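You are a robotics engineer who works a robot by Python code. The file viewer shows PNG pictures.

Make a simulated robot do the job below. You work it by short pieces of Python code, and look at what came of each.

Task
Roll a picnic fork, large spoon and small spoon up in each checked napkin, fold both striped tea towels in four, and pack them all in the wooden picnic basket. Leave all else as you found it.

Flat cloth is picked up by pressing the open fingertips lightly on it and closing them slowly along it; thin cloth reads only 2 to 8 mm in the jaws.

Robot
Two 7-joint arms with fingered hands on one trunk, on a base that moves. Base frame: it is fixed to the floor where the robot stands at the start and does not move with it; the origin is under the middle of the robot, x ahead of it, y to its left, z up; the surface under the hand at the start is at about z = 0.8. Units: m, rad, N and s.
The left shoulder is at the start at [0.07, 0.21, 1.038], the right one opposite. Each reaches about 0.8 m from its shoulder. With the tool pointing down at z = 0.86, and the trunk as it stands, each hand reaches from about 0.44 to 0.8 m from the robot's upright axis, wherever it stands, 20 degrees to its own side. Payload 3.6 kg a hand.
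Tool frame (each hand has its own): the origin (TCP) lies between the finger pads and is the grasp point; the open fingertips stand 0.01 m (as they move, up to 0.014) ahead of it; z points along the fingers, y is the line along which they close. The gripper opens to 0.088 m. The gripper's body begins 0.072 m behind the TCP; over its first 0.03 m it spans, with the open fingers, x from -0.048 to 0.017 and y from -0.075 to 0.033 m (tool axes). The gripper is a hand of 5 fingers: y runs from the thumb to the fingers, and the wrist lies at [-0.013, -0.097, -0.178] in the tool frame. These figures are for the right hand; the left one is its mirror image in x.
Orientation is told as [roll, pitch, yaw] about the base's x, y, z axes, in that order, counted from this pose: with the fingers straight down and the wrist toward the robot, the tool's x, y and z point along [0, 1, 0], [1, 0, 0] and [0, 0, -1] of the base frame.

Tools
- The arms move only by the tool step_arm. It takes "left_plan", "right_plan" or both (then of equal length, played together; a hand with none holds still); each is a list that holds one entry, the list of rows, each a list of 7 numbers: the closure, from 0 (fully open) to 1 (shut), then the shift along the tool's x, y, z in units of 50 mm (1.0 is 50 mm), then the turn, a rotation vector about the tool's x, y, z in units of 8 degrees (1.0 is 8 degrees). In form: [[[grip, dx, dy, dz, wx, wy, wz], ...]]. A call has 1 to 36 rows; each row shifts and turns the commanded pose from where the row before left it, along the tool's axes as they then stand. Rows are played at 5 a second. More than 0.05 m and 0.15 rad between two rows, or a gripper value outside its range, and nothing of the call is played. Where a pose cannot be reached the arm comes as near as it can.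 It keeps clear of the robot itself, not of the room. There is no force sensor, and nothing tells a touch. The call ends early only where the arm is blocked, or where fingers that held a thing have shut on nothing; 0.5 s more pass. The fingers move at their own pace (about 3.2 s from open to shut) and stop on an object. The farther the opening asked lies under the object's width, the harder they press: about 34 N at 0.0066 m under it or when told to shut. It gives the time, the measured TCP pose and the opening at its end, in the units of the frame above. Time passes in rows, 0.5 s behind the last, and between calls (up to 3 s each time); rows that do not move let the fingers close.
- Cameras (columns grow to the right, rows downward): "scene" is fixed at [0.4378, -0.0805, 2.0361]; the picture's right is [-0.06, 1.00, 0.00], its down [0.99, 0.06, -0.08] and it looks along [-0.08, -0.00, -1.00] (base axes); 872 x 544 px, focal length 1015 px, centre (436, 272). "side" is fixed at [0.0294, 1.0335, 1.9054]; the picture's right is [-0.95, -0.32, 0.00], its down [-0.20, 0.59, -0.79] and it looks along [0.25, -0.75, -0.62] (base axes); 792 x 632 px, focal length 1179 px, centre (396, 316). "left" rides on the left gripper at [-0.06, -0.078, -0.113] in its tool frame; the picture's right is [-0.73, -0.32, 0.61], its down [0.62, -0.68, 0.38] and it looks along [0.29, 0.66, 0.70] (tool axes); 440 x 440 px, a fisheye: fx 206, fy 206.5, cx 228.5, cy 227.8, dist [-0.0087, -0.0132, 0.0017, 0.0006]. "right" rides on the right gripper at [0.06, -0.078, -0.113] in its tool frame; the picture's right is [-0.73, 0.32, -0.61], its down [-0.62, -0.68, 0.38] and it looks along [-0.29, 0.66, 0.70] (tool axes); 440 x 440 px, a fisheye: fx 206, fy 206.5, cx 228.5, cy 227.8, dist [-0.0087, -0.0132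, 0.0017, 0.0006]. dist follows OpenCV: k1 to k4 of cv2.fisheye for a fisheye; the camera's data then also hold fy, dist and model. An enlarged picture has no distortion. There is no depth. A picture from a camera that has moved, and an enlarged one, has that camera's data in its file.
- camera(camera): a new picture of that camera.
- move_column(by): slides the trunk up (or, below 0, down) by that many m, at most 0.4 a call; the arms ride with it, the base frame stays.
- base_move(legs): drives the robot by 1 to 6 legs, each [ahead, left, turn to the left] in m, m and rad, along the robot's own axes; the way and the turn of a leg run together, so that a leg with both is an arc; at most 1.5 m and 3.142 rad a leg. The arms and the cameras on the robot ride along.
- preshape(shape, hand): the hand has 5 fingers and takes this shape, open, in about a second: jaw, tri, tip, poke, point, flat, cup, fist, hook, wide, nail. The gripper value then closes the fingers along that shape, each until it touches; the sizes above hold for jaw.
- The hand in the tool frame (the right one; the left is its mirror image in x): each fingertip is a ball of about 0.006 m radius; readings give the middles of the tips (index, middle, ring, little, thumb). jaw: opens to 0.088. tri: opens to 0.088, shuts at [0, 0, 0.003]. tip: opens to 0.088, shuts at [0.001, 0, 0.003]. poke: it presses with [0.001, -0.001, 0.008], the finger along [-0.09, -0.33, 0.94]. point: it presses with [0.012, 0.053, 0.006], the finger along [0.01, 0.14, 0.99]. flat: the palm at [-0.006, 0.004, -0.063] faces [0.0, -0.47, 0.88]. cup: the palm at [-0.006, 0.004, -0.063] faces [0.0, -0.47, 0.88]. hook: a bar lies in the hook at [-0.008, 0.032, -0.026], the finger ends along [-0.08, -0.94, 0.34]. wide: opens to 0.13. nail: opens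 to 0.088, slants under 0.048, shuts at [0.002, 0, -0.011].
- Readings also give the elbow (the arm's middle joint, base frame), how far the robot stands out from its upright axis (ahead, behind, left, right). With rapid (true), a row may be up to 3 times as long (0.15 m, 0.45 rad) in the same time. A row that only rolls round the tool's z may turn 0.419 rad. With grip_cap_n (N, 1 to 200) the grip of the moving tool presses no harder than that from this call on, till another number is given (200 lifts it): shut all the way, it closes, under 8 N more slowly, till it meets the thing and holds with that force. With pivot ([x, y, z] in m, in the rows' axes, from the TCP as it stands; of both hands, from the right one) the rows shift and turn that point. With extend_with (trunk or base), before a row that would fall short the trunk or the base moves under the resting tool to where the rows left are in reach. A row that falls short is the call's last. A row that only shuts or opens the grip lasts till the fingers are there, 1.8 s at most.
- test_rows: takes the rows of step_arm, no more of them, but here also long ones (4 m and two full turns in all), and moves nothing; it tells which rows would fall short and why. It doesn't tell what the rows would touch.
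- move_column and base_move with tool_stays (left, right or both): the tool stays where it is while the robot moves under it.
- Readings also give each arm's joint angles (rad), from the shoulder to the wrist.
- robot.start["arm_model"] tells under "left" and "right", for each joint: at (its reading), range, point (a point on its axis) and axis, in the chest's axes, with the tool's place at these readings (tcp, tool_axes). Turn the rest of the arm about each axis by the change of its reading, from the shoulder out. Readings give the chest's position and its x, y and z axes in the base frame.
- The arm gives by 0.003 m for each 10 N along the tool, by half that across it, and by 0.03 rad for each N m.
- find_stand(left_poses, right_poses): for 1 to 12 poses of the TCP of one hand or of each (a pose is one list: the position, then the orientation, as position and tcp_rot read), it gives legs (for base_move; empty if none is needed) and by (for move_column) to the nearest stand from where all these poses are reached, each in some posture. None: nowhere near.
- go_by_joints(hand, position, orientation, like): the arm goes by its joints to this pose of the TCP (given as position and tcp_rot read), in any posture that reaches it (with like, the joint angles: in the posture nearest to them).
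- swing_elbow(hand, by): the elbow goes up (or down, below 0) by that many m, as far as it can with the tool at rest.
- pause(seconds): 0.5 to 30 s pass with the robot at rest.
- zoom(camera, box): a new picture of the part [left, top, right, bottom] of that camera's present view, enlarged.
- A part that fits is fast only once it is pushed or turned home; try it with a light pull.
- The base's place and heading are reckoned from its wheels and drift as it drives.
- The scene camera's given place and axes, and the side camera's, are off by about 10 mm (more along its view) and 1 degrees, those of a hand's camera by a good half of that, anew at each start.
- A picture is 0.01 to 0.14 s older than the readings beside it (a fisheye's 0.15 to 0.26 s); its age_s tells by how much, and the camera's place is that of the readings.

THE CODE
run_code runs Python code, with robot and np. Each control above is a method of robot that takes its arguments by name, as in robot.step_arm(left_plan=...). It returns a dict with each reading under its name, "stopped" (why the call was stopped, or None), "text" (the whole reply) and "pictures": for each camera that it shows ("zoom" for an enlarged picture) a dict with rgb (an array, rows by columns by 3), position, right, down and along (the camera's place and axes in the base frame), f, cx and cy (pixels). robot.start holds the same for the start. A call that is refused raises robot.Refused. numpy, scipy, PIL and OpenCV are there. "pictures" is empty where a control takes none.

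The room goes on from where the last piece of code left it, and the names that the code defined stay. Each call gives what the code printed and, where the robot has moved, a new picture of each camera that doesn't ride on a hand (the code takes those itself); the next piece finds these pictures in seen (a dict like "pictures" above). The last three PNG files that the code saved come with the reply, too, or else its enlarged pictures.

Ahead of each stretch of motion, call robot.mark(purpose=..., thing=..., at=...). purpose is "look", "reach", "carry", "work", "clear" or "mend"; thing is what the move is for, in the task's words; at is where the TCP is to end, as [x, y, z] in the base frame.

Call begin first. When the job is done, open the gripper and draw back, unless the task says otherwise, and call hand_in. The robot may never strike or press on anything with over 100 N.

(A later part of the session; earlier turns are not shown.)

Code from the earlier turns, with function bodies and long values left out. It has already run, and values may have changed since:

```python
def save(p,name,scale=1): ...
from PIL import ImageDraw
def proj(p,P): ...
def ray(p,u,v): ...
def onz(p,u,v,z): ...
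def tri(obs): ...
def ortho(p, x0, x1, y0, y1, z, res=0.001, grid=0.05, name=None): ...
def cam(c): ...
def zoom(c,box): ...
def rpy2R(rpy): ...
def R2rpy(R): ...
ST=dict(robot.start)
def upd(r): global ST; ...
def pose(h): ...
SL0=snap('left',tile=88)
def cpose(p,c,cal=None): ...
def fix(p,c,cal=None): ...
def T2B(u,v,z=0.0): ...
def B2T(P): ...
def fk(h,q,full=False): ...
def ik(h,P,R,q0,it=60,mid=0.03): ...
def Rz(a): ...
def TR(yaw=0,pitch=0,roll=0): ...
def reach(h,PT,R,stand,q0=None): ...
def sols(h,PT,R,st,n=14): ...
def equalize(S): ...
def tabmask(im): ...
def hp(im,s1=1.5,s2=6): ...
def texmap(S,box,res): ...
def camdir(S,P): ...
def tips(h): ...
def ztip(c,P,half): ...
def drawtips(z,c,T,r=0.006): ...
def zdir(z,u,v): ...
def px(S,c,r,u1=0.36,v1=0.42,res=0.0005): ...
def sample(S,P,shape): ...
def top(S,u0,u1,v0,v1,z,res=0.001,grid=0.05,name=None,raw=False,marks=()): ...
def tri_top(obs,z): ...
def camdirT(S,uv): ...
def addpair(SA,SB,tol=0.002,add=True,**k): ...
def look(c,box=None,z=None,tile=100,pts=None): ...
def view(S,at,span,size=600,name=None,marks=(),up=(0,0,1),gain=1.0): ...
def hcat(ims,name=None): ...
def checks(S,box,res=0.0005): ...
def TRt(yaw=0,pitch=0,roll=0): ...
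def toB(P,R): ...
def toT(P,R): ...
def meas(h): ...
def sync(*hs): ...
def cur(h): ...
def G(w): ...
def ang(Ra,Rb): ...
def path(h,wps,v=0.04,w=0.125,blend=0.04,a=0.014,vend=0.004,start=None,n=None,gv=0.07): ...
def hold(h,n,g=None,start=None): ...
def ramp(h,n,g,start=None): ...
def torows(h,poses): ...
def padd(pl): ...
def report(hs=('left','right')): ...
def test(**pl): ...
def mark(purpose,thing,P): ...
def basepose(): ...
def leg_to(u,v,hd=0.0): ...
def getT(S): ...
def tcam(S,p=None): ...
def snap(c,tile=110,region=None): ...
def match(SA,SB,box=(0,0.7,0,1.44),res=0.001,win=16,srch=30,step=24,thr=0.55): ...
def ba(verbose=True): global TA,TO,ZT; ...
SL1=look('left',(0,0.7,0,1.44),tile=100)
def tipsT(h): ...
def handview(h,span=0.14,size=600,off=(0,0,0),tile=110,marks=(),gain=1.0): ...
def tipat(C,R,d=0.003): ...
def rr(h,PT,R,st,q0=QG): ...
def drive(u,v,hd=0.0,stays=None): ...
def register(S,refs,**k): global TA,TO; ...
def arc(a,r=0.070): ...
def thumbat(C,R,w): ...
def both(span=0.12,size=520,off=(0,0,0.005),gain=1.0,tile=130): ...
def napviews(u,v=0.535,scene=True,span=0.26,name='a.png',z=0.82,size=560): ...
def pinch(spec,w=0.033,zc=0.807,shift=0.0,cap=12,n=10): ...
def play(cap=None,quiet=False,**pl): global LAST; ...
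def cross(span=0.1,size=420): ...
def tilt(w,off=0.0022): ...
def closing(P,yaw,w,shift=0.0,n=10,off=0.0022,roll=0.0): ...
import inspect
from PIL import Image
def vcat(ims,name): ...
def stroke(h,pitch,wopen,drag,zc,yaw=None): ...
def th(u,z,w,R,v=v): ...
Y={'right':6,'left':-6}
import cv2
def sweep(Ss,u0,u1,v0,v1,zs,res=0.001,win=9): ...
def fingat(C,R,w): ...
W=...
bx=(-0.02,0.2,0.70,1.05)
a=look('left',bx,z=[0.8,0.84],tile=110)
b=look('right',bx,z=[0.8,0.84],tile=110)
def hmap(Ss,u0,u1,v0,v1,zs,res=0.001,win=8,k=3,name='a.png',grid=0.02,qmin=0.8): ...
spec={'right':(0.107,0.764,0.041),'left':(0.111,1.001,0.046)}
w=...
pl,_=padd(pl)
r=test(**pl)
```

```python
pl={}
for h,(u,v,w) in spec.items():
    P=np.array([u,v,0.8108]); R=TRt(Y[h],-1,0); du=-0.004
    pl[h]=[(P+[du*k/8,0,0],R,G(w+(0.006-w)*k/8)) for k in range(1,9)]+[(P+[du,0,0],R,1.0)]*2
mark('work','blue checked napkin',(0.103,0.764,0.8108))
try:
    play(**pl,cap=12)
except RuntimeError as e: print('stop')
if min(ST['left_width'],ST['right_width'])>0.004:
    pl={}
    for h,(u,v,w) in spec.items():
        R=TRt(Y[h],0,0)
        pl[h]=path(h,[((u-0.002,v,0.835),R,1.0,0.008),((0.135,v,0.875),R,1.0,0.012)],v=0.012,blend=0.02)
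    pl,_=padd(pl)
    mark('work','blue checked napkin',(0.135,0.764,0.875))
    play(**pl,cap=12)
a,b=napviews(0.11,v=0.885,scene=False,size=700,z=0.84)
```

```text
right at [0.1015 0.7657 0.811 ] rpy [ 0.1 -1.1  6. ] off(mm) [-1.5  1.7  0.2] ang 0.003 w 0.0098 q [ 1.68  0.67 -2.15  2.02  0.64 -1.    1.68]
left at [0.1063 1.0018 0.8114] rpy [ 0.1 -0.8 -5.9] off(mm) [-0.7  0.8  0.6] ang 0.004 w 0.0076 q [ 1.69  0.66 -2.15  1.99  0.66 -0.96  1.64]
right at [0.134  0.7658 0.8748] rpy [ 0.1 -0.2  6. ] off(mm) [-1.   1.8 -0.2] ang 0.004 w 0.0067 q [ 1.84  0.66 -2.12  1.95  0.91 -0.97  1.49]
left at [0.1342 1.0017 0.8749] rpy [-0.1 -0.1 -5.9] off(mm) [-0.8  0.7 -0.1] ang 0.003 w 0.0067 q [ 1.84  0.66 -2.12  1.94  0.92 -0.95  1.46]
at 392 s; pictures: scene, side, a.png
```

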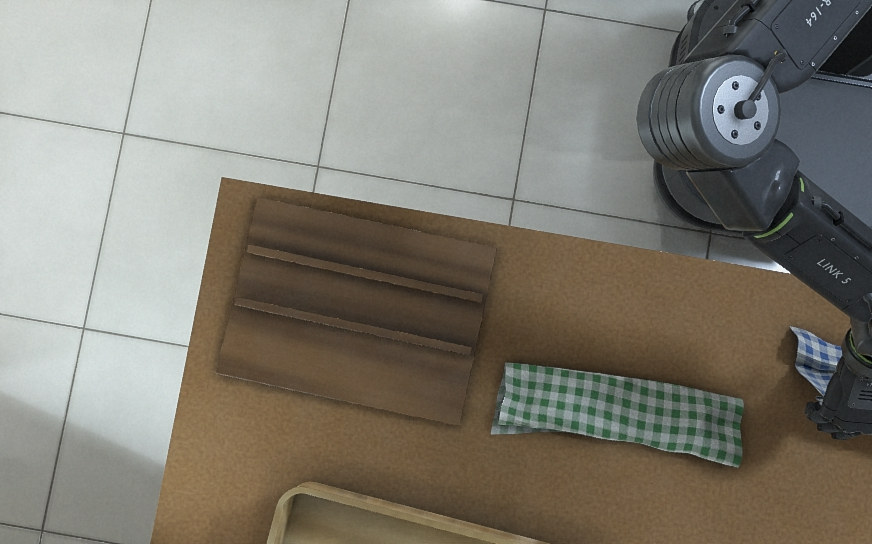

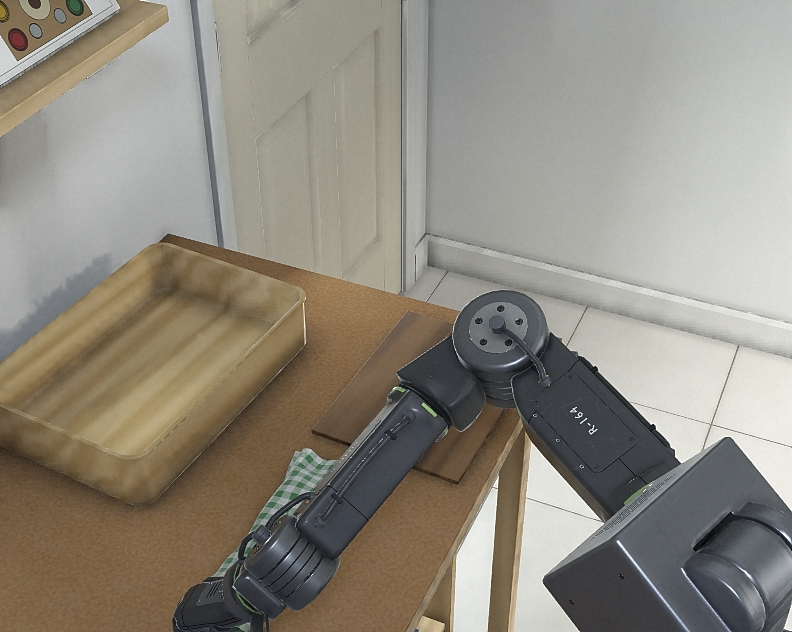

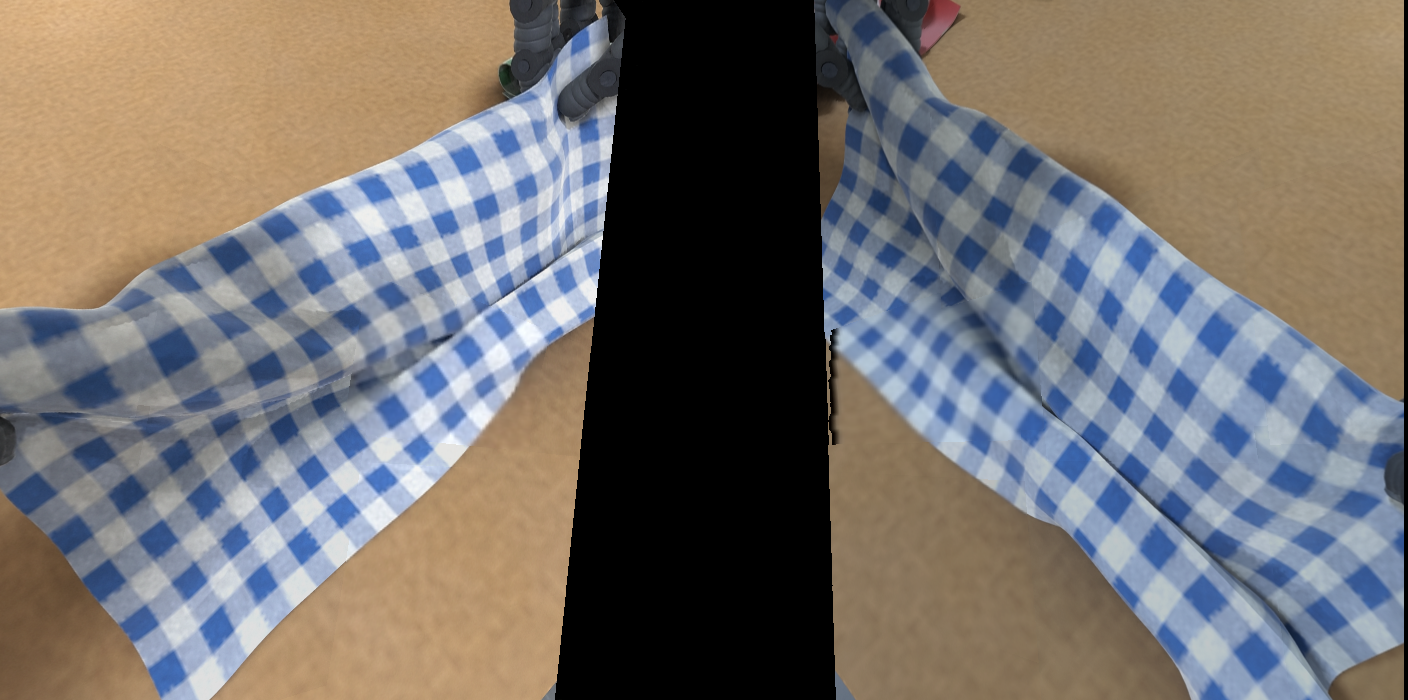

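```python
pl={}
for h,(u,v,w) in spec.items():
    R=TRt(Y[h],0,0)
    pl[h]=path(h,[((0.165,v,0.93),R,1.0),((0.195,v,0.965),R,1.0,0.015)],v=0.02,blend=0.025)
pl,_=padd(pl)
mark('work','blue checked napkin',pl['right'][-1][0])
play(**pl,cap=12)
a,b=napviews(0.17,v=0.885,scene=False,size=700,z=0.89,span=0.3)
```

```text
right at [0.194  0.7658 0.9641] rpy [ 0.1 -0.1  6. ] off(mm) [-1.   1.8 -0.9] ang 0.003 w 0.0067 q [ 1.97  0.6  -2.03  1.7   1.26 -0.96  1.16]
left at [0.1943 1.0016 0.9652] rpy [-0.1 -0.1 -5.9] off(mm) [-0.7  0.6  0.2] ang 0.003 w 0.0067 q [ 1.97  0.6  -2.03  1.69  1.28 -0.95  1.13]
at 394 s; pictures: scene, side, a.png
```

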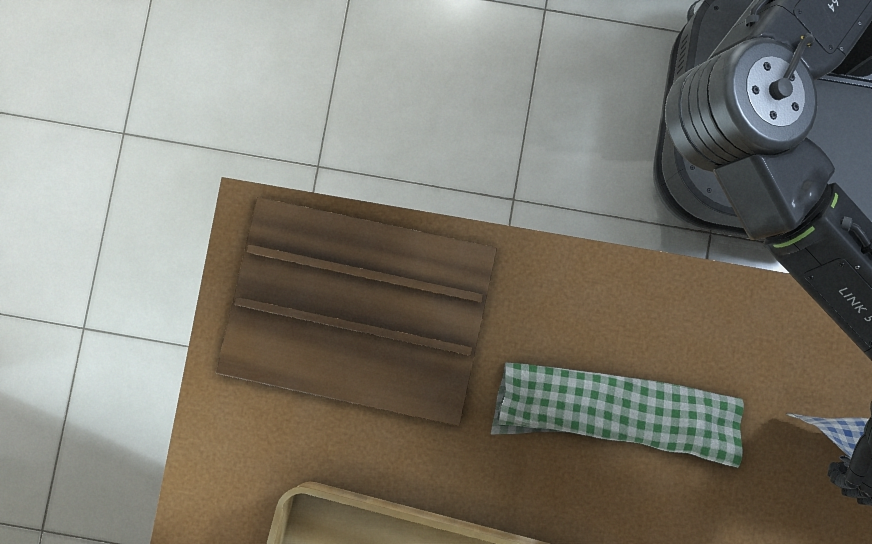

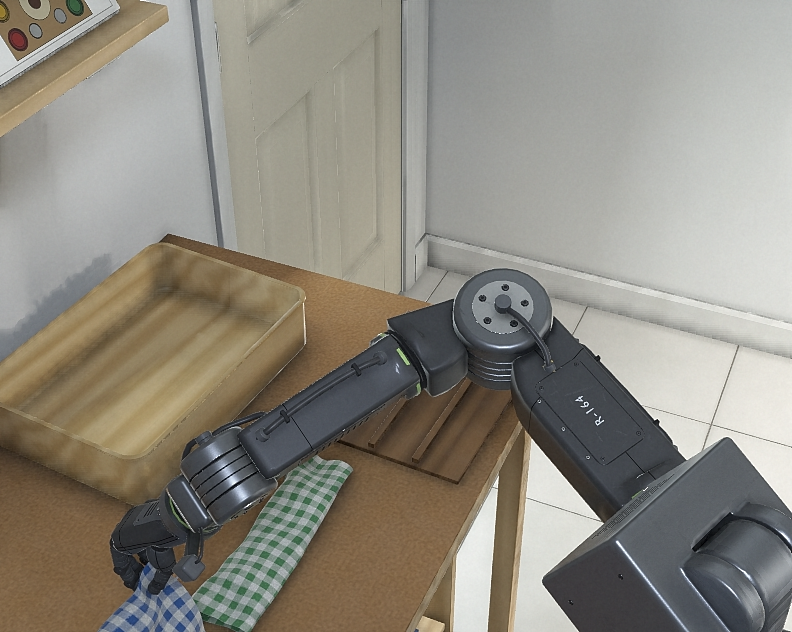

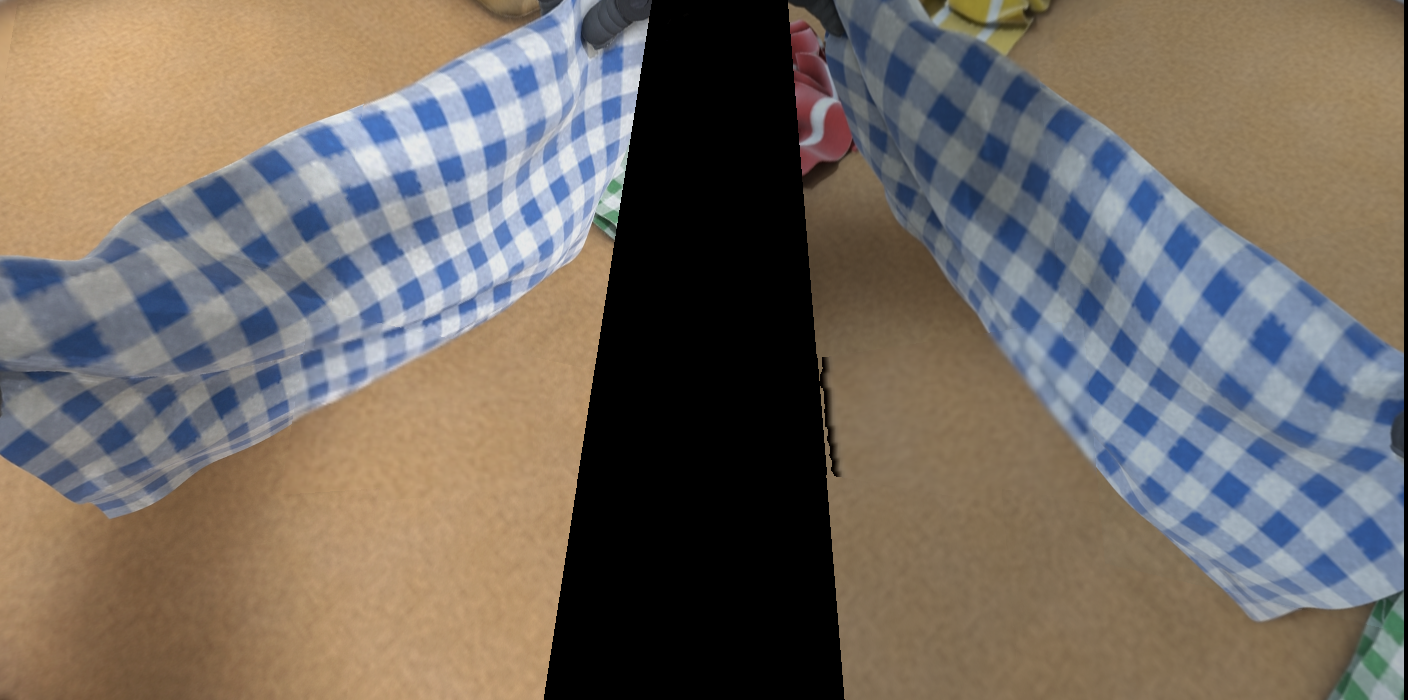

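```python
pl={}
for h,(u,v,w) in spec.items():
    R=TRt(Y[h],0,0)
    pl[h]=path(h,[((0.185,v,0.942),R,1.0,0.01),((0.135,v,0.912),R,1.0,0.012),((0.085,v,0.868),TRt(Y[h],2,0),1.0,0.012),((0.052,v,0.845),TRt(Y[h],5,0),1.0,0.01)],v=0.012,blend=0.02)
pl,_=padd(pl); r=test(**pl)
mark('work','blue checked napkin',pl['right'][-1][0])
play(**pl,cap=12)
bx=(-0.02,0.2,0.70,1.05)
a=look('left',bx,z=[0.8,0.85],tile=110); b=look('right',bx,z=[0.8,0.85],tile=110); s=look('scene',(0.0,0.2,0.70,0.84),z=[0.8,0.86],tile=70)
hcat([view(a,(0.07,0.88,0.82),0.26,600),view(b,(0.07,0.9,0.82),0.26,600),top(s,0.0,0.2,0.70,0.84,0.805,res=0.00034,grid=0.02)],'b.png')
```

```text
test n=18: every row is in reach
left fingertips at the last pose, as now bent (base frame): [[0.4, 0.626, 0.841], [0.402, 0.64, 0.842], [0.4, 0.656, 0.845], [0.406, 0.667, 0.854], [0.388, 0.633, 0.845]]
right fingertips at the last pose, as now bent (base frame): [[0.375, 0.404, 0.839], [0.373, 0.39, 0.84], [0.37, 0.375, 0.843], [0.371, 0.363, 0.854], [0.361, 0.4, 0.843]]
right at [0.0509 0.7654 0.8439] rpy [-0.3  5.   6. ] off(mm) [-1.1  1.4 -1.1] ang 0.005 w 0.0064 q [ 1.81  0.71 -2.16  2.19  0.84 -1.08  1.65]
left at [0.0515 1.0015 0.8449] rpy [-0.2  4.8 -5.9] off(mm) [-0.5  0.5 -0.1] ang 0.005 w 0.0067 q [ 1.81  0.72 -2.16  2.18  0.83 -1.06  1.62]
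at 398 s; pictures: scene, side, b.png
```

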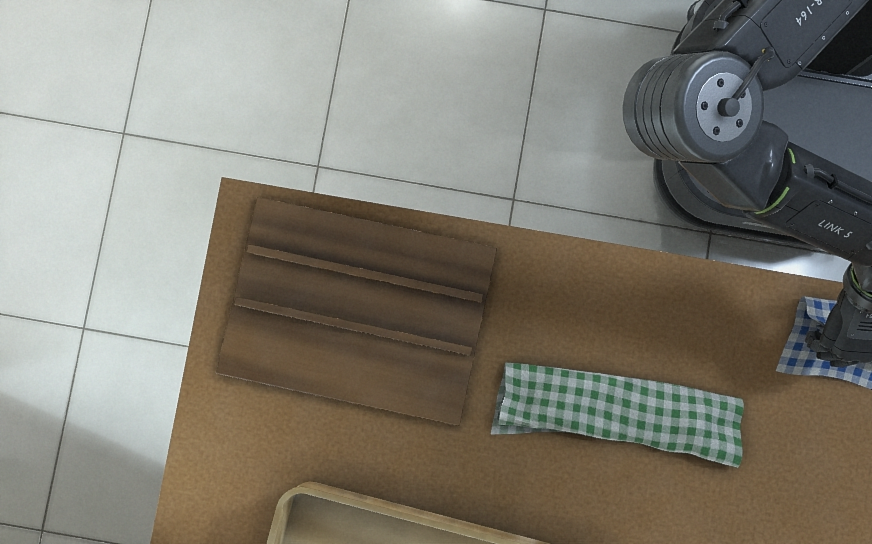

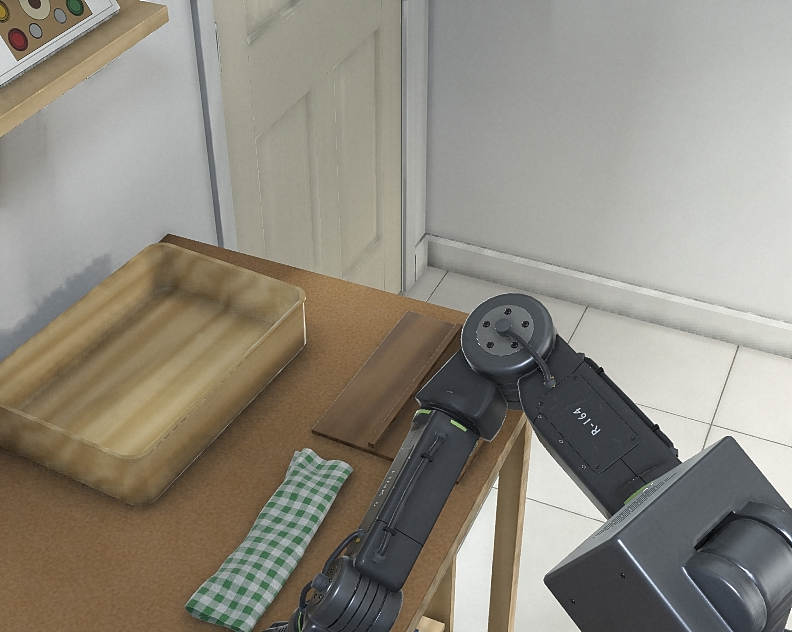

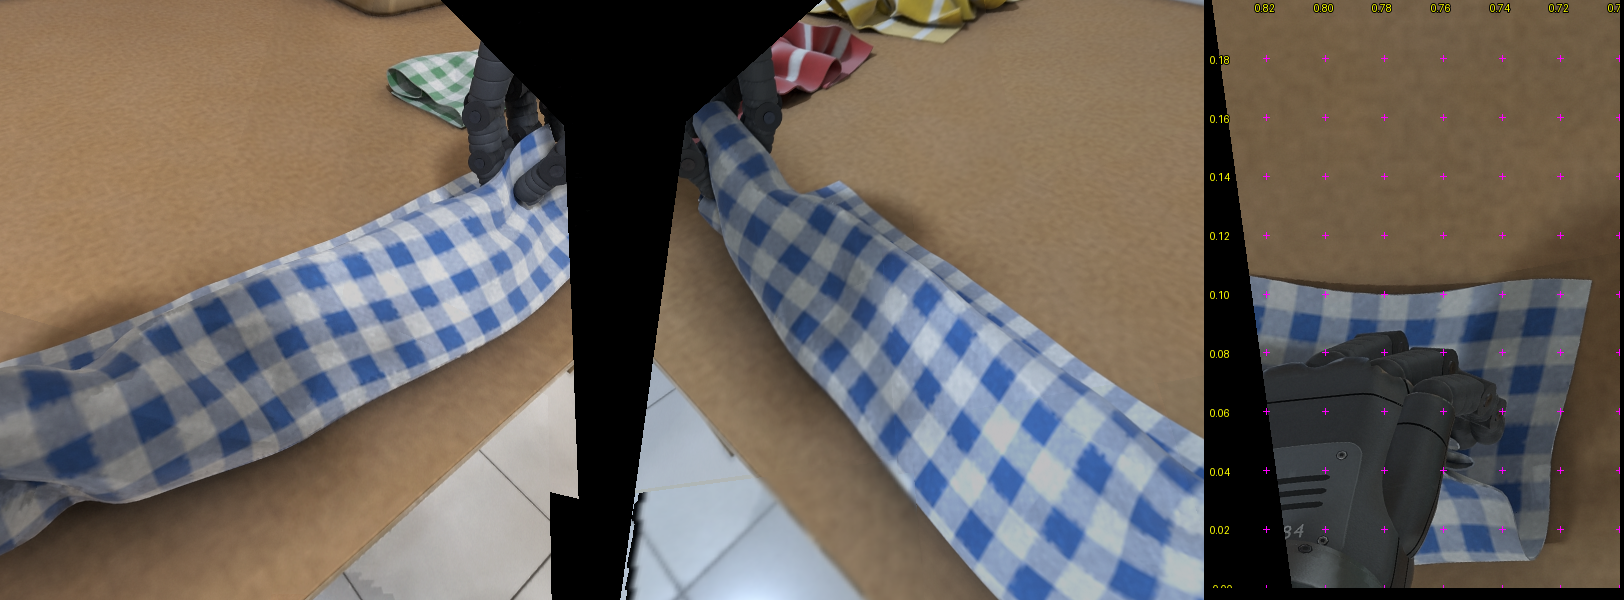

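```python
pl={}
for h,(u,v,w) in spec.items():
    y=Y[h]
    pl[h]=path(h,[((0.050,v,0.838),TRt(y,10,0),1.0,0.01),((0.075,v,0.837),TRt(y,26,0),1.0,0.012),((0.102,v,0.823),TRt(y,42,0),1.0,0.012)],v=0.012,blend=0.012,w=0.11)
pl,_=padd(pl); r=test(**pl)
if 'every row' in r['text']:
    mark('work','blue checked napkin',pl['right'][-1][0])
    play(**pl,cap=12)
    bx=(-0.02,0.2,0.70,1.05)
    a=look('left',bx,z=[0.8,0.85],tile=110); b=look('right',bx,z=[0.8,0.85],tile=110)
    ia=top(a,-0.02,0.15,0.70,1.05,0.812,res=0.00035,grid=0.02); ib=top(b,-0.02,0.15,0.70,1.05,0.812,res=0.00035,grid=0.02)
    vcat([ia,ib],'a.png')
print(ST['stands out'])
```

```text
test n=7: every row is in reach
left fingertips at the last pose, as now bent (base frame): [[0.445, 0.622, 0.814], [0.448, 0.635, 0.815], [0.449, 0.651, 0.82], [0.46, 0.66, 0.826], [0.439, 0.627, 0.825]]
right fingertips at the last pose, as now bent (base frame): [[0.419, 0.398, 0.812], [0.419, 0.384, 0.814], [0.418, 0.369, 0.817], [0.425, 0.357, 0.826], [0.411, 0.394, 0.823]]
right at [0.1004 0.7653 0.8226] rpy [ 0.  42.1  6.2] off(mm) [-1.6  1.3 -0.4] ang 0.003 w 0.0067 q [ 1.68  0.43 -2.07  1.38  1.83 -1.21  0.76]
left at [0.1012 1.002  0.8228] rpy [-0.2 41.8 -6.1] off(mm) [-0.8  1.  -0.2] ang 0.005 w 0.0067 q [ 1.67  0.43 -2.05  1.36  1.82 -1.22  0.74]
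[0.61, 0.27, 0.39, 0.39]
at 400 s; pictures: scene, side, a.png
```

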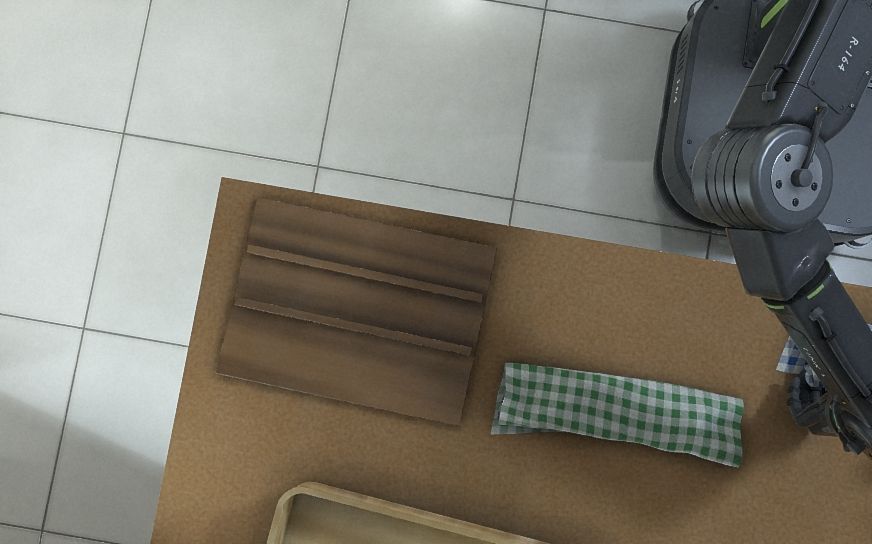

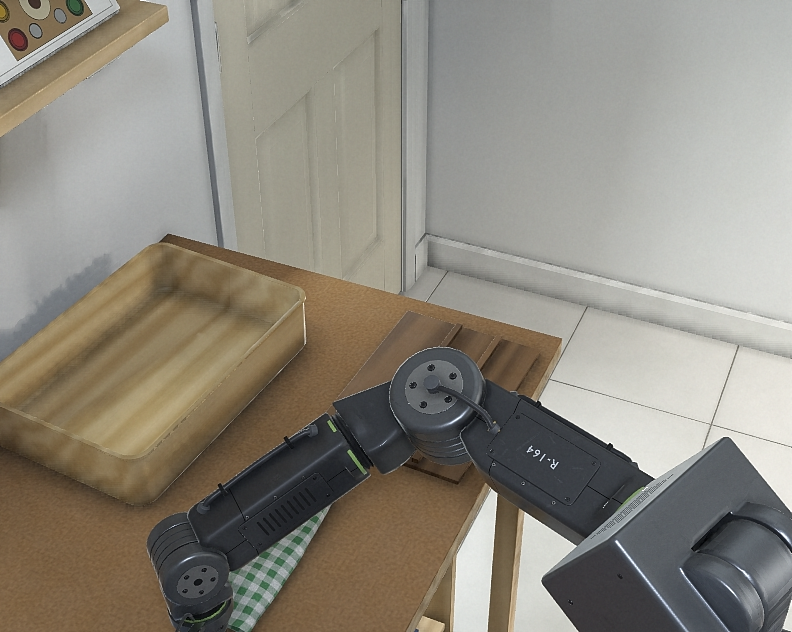

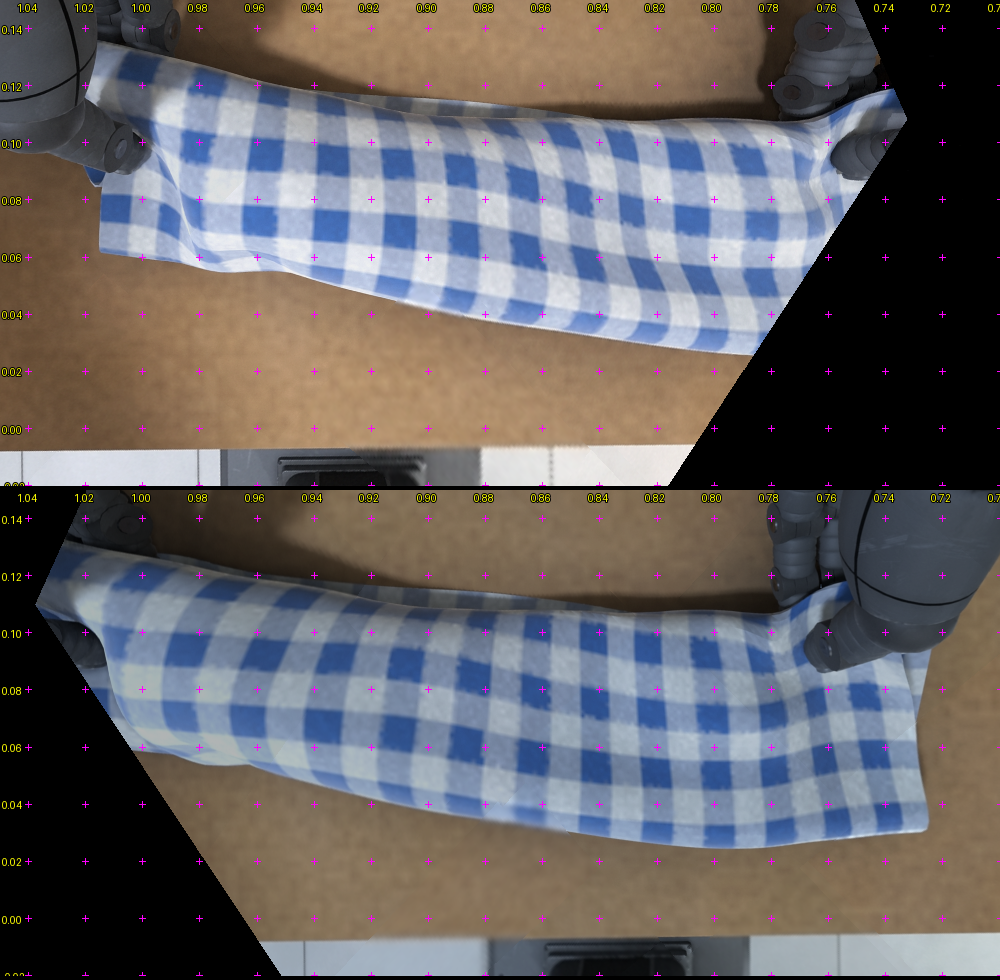

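```python
pl={}
for h,(u,v,w) in spec.items():
    pl[h]=path(h,[((0.098 if h=='right' else 0.094,v,0.826),TRt(Y[h],22,0),1.0,0.012)],v=0.012,w=0.11)
pl,_=padd(pl)
mark('carry','blue checked napkin',(0.098,0.764-0.325,0.826))
play(**pl,cap=12)
bp=basepose()
drive(bp[0]-0.002,bp[1]-0.325,bp[2])
report()
s=look('scene',(0.0,0.35,0.3,0.8),tile=80)
top(s,-0.03,0.35,0.3,0.8,0.815,res=0.0006,grid=0.02,name='a.png')
```

```text
right at [0.0971 0.7658 0.8251] rpy [ 0.  22.1  6. ] off(mm) [-0.9  1.8 -0.9] ang 0.002 w 0.0067 q [ 1.79  0.56 -2.15  1.76  1.4  -0.97  1.17]
left at [0.0935 1.0015 0.8266] rpy [-0.2 22.1 -6.1] off(mm) [-0.5  0.5  0.6] ang 0.004 w 0.0067 q [ 1.8   0.56 -2.15  1.77  1.41 -0.96  1.15]
drive None [-0.409   0.5513  0.0103] 423.9
left at [0.0927 0.6768 0.8261] rpy [-0.1 22.1 -5.9] off(mm) [0. 0. 0.] ang 0.000 w 0.0067 q [ 1.79  0.56 -2.15  1.77  1.41 -0.96  1.15]
right at [0.0963 0.4409 0.8252] rpy [-0.  22.2  6.2] off(mm) [0. 0. 0.] ang 0.000 w 0.0067 q [ 1.79  0.56 -2.15  1.76  1.4  -0.97  1.17]
at 424 s; pictures: scene, side, a.png
```

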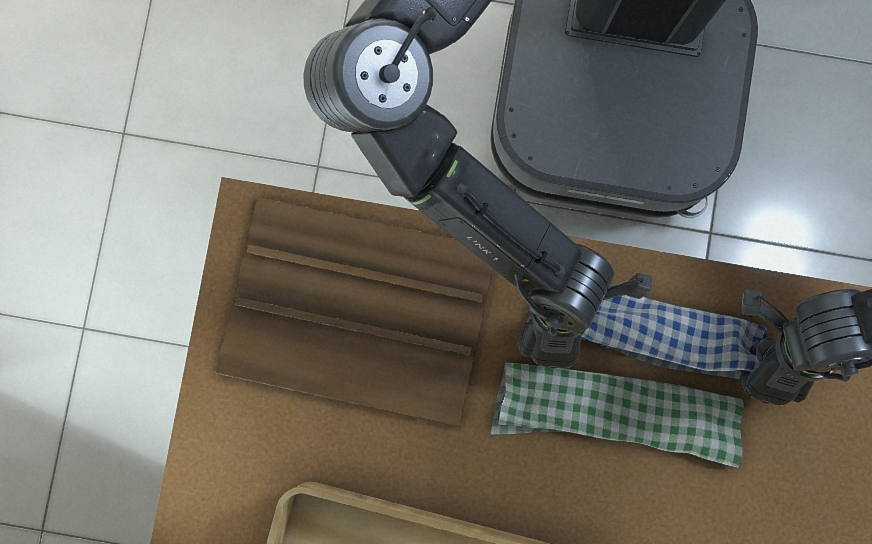

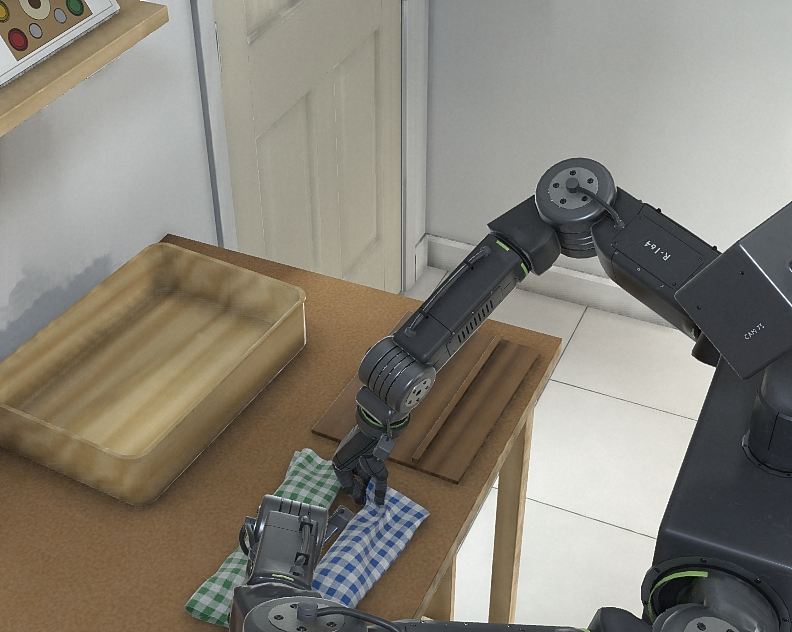

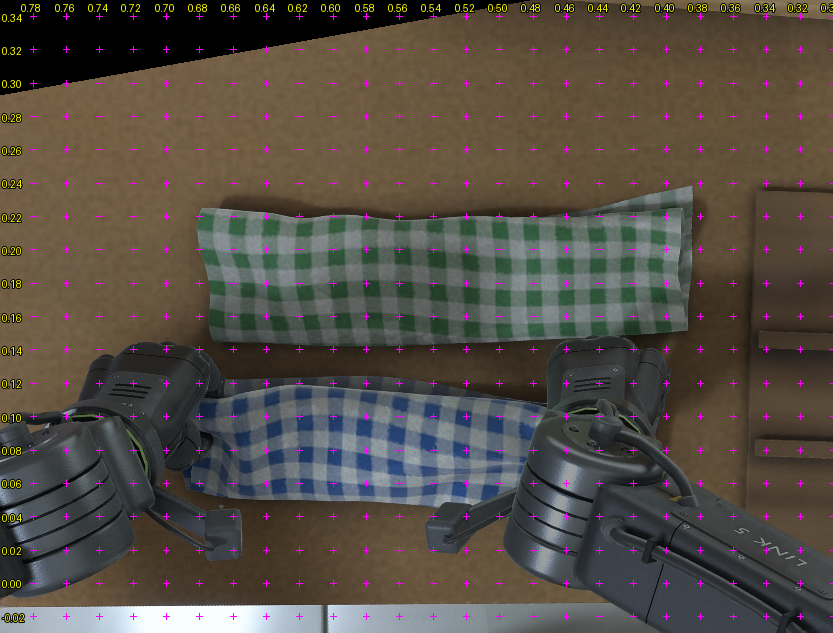

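```python
pl={}
for h in ('right','left'):
    P,R=cur(h); y=Y[h]; v=P[1]
    R1=TRt(y,24,0); P1=np.array([P[0]+0.006,v,0.819])
    p=path(h,[(P1,R1,1.0,0.006)],v=0.006)
    p+=[(P1,R1,G(0.008))]
    P2=P1-R1[:,1]*0.006
    p+=path(h,[(P2,R1,G(0.03),0.004),(P2+[0.010,0,0.012],TRt(y,18,0),G(0.04),0.008),(P2+[0.012,0,0.05],TRt(y,8,0),G(0.044),0.015),((0.13,v,0.96),TRt(y,0,0),G(0.05),0.03)],start=p[-1],blend=0.008,w=0.11,v=0.03)
    pl[h]=p
pl,_=padd(pl); r=test(**pl)
if 'every row' in r['text']:
    mark('clear','blue checked napkin',pl['right'][-1][0])
    play(**pl,cap=12)
bx=(-0.01,0.26,0.36,0.72)
a=look('left',bx,z=[0.8,0.84],tile=110); b=look('right',bx,z=[0.8,0.84],tile=110)
ia=top(a,-0.01,0.26,0.36,0.72,0.812,res=0.00045,grid=0.02); ib=top(b,-0.01,0.26,0.36,0.72,0.812,res=0.00045,grid=0.02)
hcat([ia,ib],'a.png')
```

```text
test n=18: every row is in reach
left fingertips at the last pose, as now bent (base frame): [[0.442, 0.295, 0.957], [0.444, 0.31, 0.958], [0.442, 0.325, 0.96], [0.446, 0.336, 0.97], [0.43, 0.302, 0.96]]
right fingertips at the last pose, as now bent (base frame): [[0.418, 0.074, 0.957], [0.416, 0.059, 0.957], [0.414, 0.044, 0.959], [0.413, 0.032, 0.97], [0.403, 0.07, 0.959]]
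right at [0.1303 0.4419 0.9598] rpy [ 0.  -0.1  6.2] off(mm) [ 0.3  1.  -0.2] ang 0.003 w 0.049 q [ 2.05  0.68 -2.09  1.98  1.17 -1.02  1.36]
left at [0.1297 0.6778 0.9598] rpy [ 0.  -0.1 -5.9] off(mm) [-0.3  1.1 -0.2] ang 0.002 w 0.0496 q [ 2.05  0.69 -2.09  1.98  1.17 -1.    1.33]
at 429 s; pictures: scene, side, a.png
```

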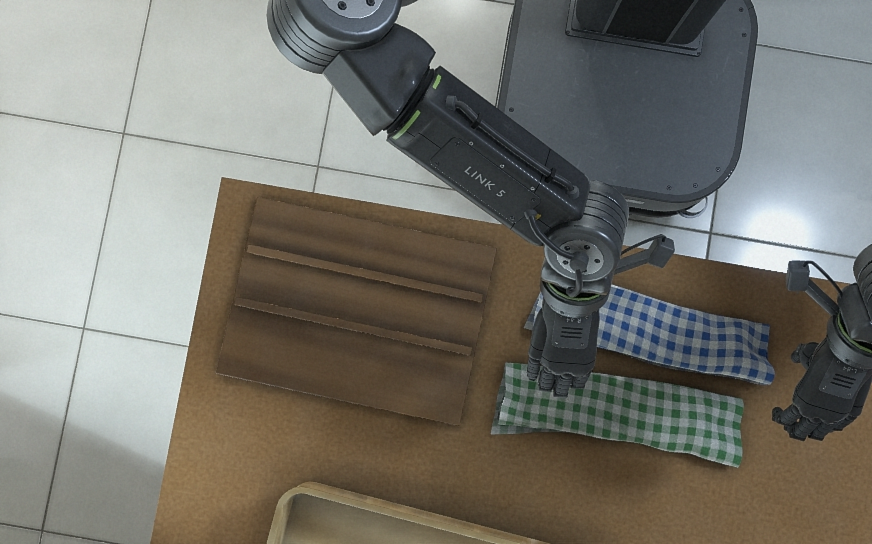

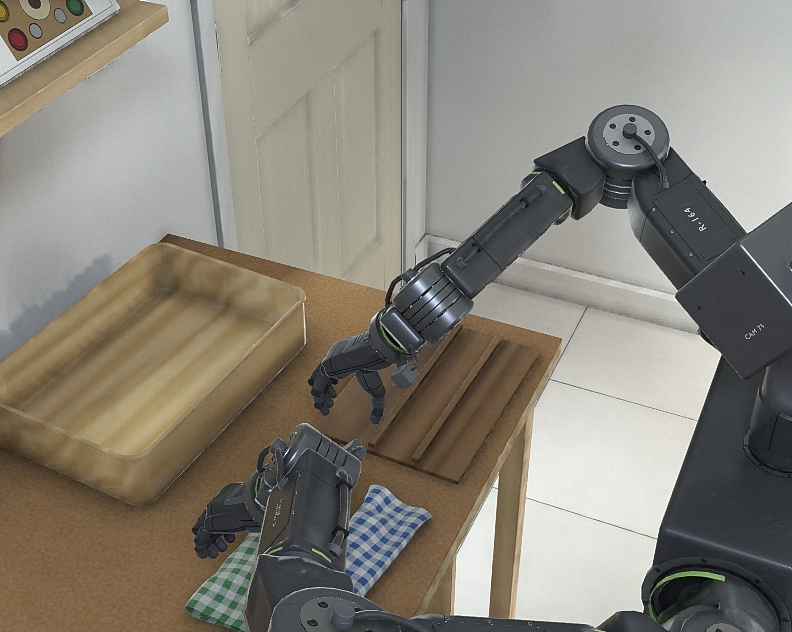

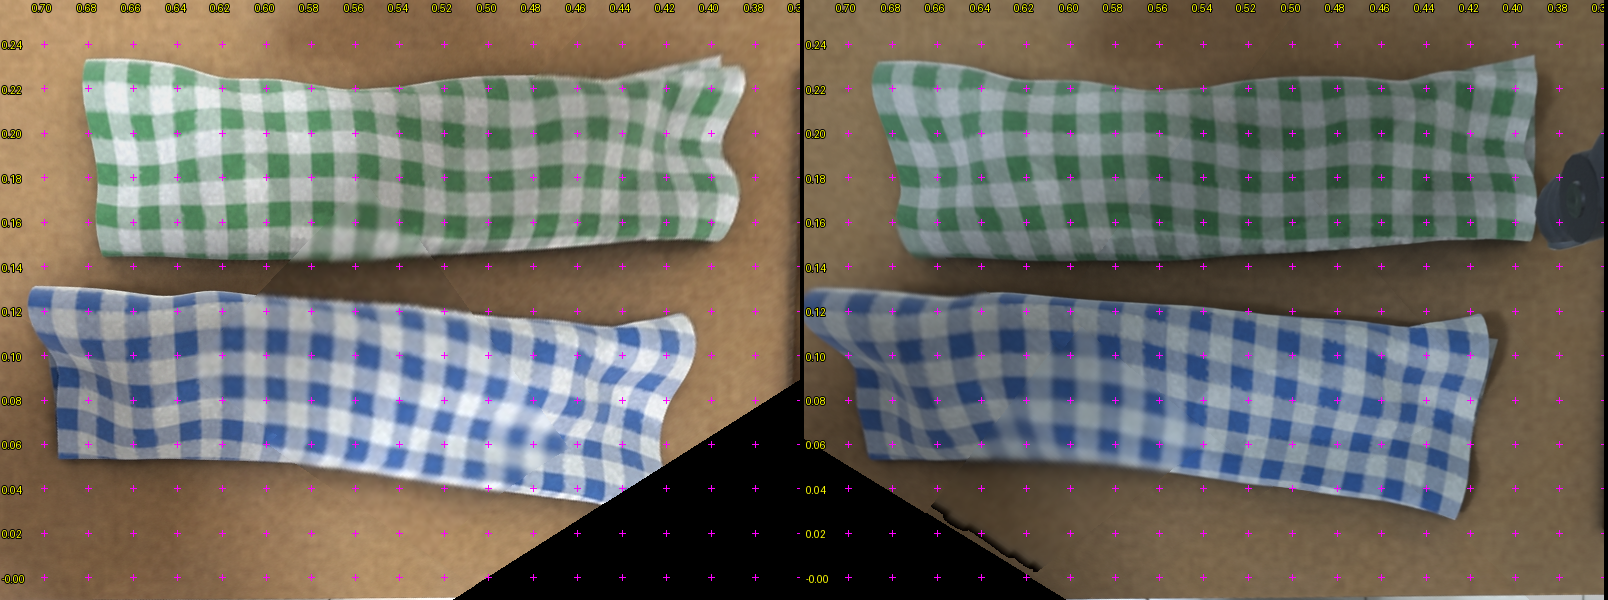

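```python
ra=robot.camera(camera='left')['pictures']['left']['rgb']; rb=robot.camera(camera='right')['pictures']['right']['rgb']
Image.fromarray(np.hstack([ra,rb])).resize((1760,880),Image.LANCZOS).save('a.png')
print(ST['stands out'],ST['trunk travel left (down, up)'],ST['chest position'])
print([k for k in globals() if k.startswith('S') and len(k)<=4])
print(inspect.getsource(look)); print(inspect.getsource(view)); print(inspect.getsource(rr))
```

```text
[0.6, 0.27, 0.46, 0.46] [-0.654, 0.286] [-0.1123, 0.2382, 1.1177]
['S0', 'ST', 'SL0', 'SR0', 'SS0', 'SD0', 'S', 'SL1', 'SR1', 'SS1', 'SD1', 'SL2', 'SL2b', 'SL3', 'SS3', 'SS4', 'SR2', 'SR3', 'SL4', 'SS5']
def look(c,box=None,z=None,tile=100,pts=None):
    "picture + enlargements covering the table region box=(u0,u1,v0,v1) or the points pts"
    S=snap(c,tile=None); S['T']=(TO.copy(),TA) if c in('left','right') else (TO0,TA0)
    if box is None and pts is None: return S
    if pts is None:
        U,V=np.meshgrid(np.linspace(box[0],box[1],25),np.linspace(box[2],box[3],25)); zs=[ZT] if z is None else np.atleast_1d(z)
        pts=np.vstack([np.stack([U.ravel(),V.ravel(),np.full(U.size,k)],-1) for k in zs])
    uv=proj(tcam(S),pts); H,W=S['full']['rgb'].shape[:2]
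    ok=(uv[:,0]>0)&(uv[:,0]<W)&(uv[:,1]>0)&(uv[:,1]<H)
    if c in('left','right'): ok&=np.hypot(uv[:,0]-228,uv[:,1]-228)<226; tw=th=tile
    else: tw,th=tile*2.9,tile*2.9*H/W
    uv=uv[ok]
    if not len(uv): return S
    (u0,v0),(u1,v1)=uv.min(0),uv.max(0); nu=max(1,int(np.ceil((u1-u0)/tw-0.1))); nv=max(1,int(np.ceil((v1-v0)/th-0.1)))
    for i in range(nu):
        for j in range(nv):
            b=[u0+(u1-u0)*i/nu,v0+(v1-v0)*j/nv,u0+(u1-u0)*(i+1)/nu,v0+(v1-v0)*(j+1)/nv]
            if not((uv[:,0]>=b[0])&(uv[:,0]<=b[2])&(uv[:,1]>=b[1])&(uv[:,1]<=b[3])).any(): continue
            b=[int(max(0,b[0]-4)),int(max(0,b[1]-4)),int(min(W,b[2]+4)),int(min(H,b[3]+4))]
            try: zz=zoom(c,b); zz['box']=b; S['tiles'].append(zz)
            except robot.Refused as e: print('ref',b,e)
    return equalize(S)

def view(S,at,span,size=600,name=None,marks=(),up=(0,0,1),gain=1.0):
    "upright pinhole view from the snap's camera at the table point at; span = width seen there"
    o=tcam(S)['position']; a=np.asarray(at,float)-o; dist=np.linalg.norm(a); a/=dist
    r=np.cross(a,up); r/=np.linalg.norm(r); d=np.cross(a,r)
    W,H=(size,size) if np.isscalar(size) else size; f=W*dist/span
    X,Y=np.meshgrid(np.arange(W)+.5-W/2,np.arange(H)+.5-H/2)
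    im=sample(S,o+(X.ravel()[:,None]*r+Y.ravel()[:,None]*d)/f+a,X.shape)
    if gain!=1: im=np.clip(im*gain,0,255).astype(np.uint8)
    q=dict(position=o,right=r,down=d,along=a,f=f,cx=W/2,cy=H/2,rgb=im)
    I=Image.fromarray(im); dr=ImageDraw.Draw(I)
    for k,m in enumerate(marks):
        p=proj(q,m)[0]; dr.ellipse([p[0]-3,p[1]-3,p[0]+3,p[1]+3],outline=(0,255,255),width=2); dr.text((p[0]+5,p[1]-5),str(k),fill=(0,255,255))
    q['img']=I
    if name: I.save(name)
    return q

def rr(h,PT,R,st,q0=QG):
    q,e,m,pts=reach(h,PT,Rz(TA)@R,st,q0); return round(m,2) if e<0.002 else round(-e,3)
at 429 s; pictures: a.png
```

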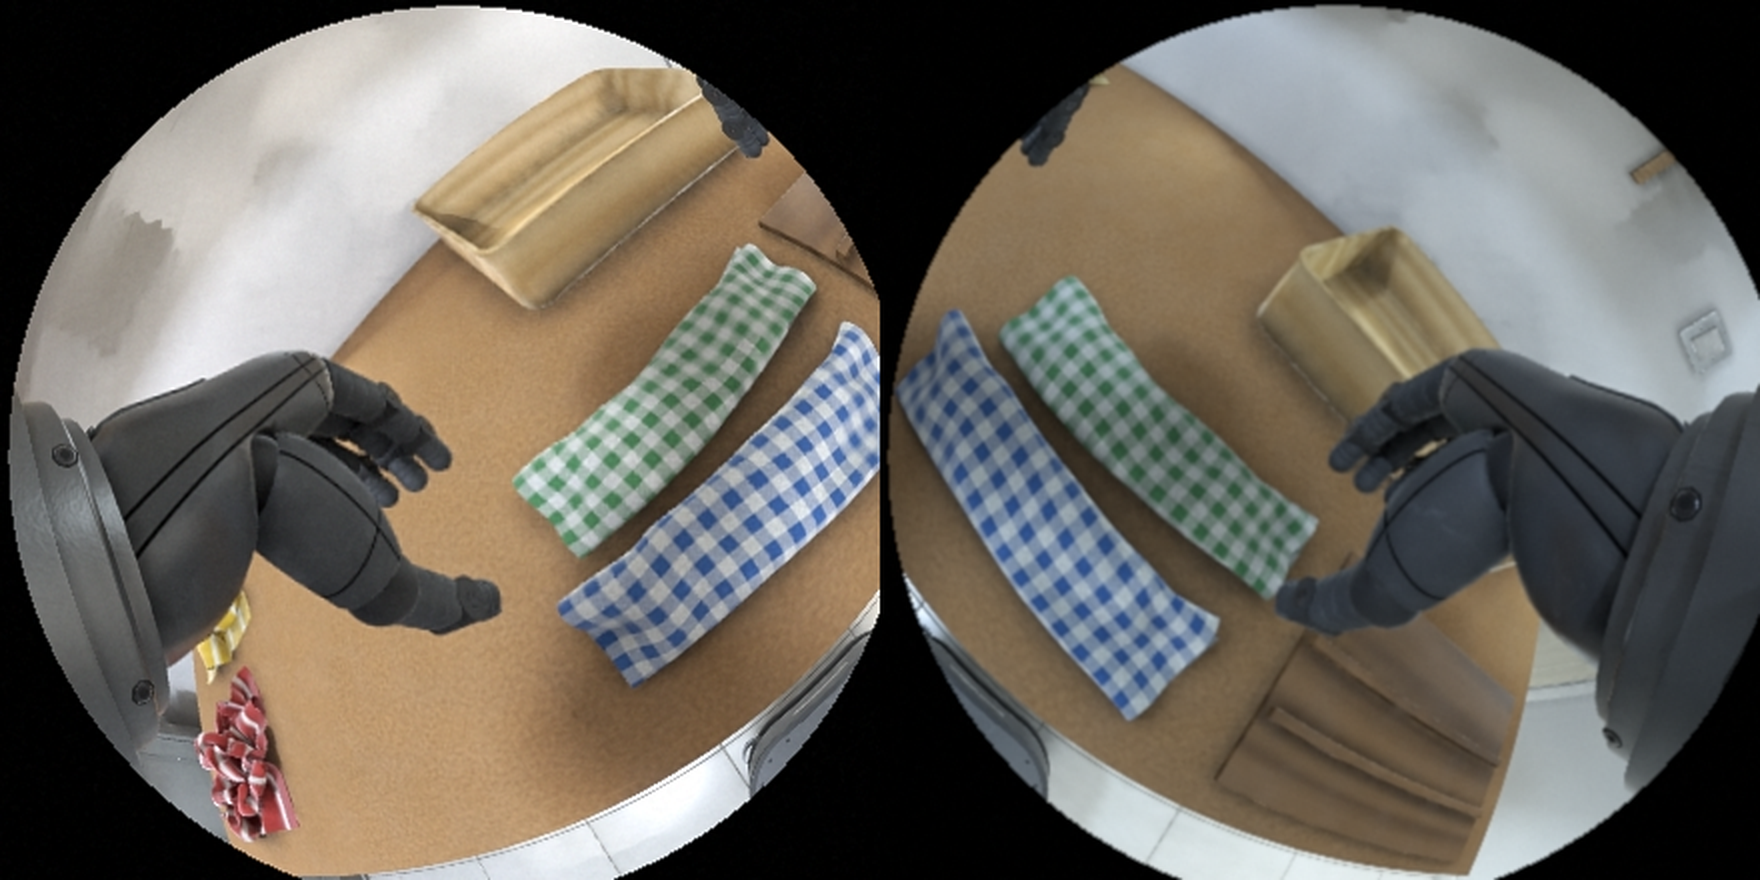

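```python
pts=np.array([[u,v,z] for u in np.linspace(-0.5,0.7,13) for v in (1.4,1.8,2.5) for z in (0,0.5,0.9,1.3)])
a=look('left',pts=pts,tile=110)
ims=[view(a,(0.1,1.6,0.7),2.2,640)]
for S in (SL0,SL1):
    print(tcam(S)['position']); ims.append(view(S,(0.1,1.6,0.7),2.6,640))
hcat(ims,'a.png')
```

```text
[0.1788 0.4807 1.082 ]
[0.1002 0.4274 1.1606]
at 429 s; pictures: a.png
```

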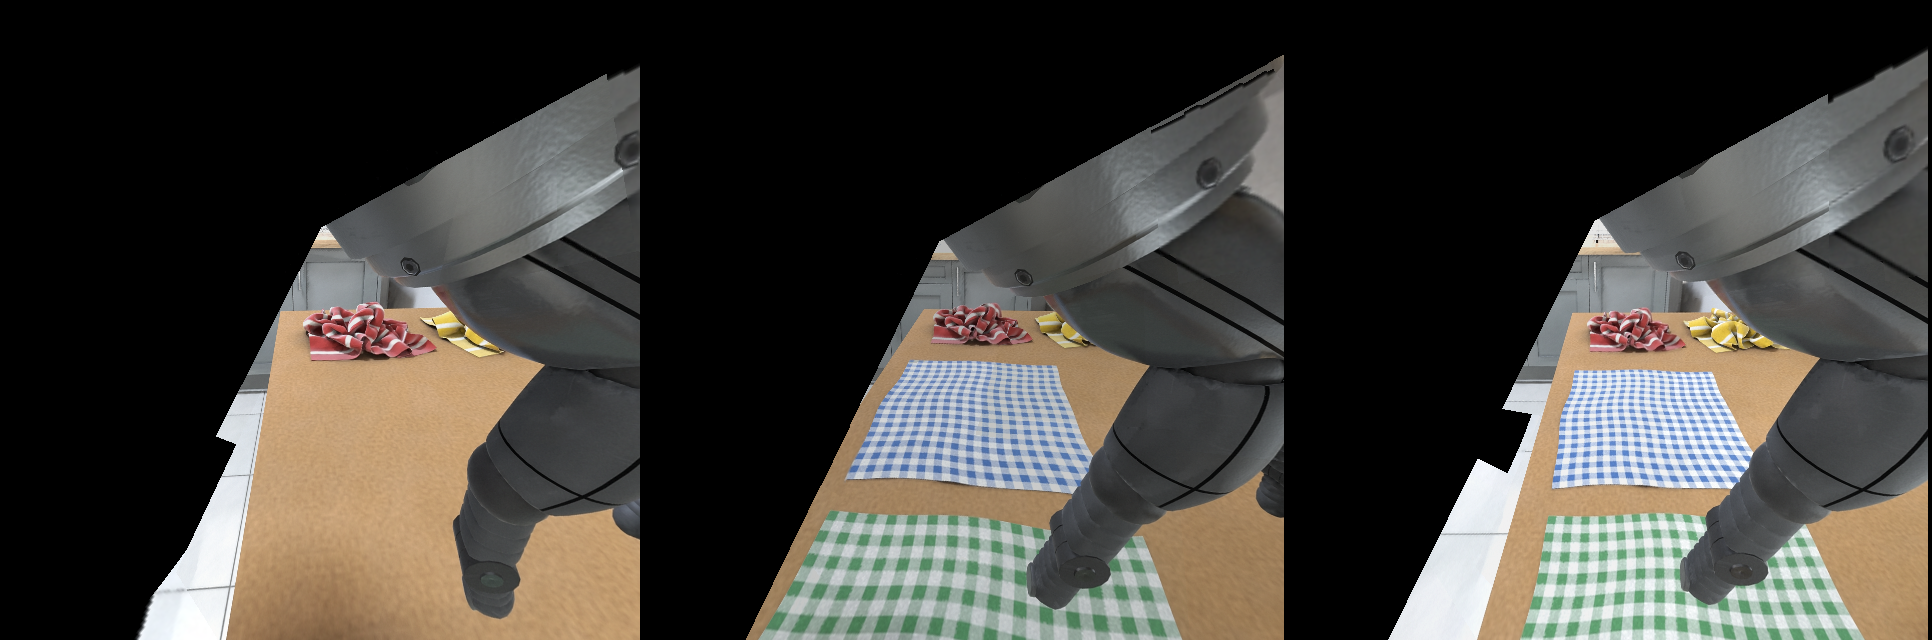

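```python
mark('reach','red striped tea towel',(0.13,1.29,0.96))
drive(-0.385,1.19,0.0)
bx=(0.0,0.68,0.9,1.45)
a=look('left',bx,z=[0.8,0.88],tile=90); b=look('right',bx,z=[0.8,0.88],tile=90)
try: register(b,[SL1,SL0],srch=15)
except Exception as e: print('reg',e)
print(basepose()); report()
ia=top(a,-0.02,0.68,0.95,1.48,0.82,res=0.0008,grid=0.05); ib=top(b,-0.02,0.68,0.95,1.48,0.82,res=0.0008,grid=0.05)
hcat([ia,ib],'a.png')
```

```text
drive None [-0.3742  1.1963 -0.0027] 432.4
right left 104 104 shift [-0.0044 -0.0019] sd [0.0008 0.001 ] score 0.8
right left 102 101 shift [-0.0057 -0.0025] sd [0.0006 0.0012] score 0.81
registered: shift [-0.005  -0.0022] turn -0.0021 n 205
[-0.3789  1.1955 -0.0047]
left at [0.1609 1.3075 0.96  ] rpy [ 0.1 -0.1 -7. ] off(mm) [0. 0. 0.] ang 0.000 w 0.0496 q [ 2.05  0.69 -2.09  1.98  1.17 -1.    1.33]
right at [0.1568 1.0719 0.9597] rpy [ 0.1 -0.1  5. ] off(mm) [0. 0. 0.] ang 0.000 w 0.049 q [ 2.05  0.68 -2.09  1.99  1.17 -1.02  1.36]
at 432 s; pictures: scene, side, a.png
```

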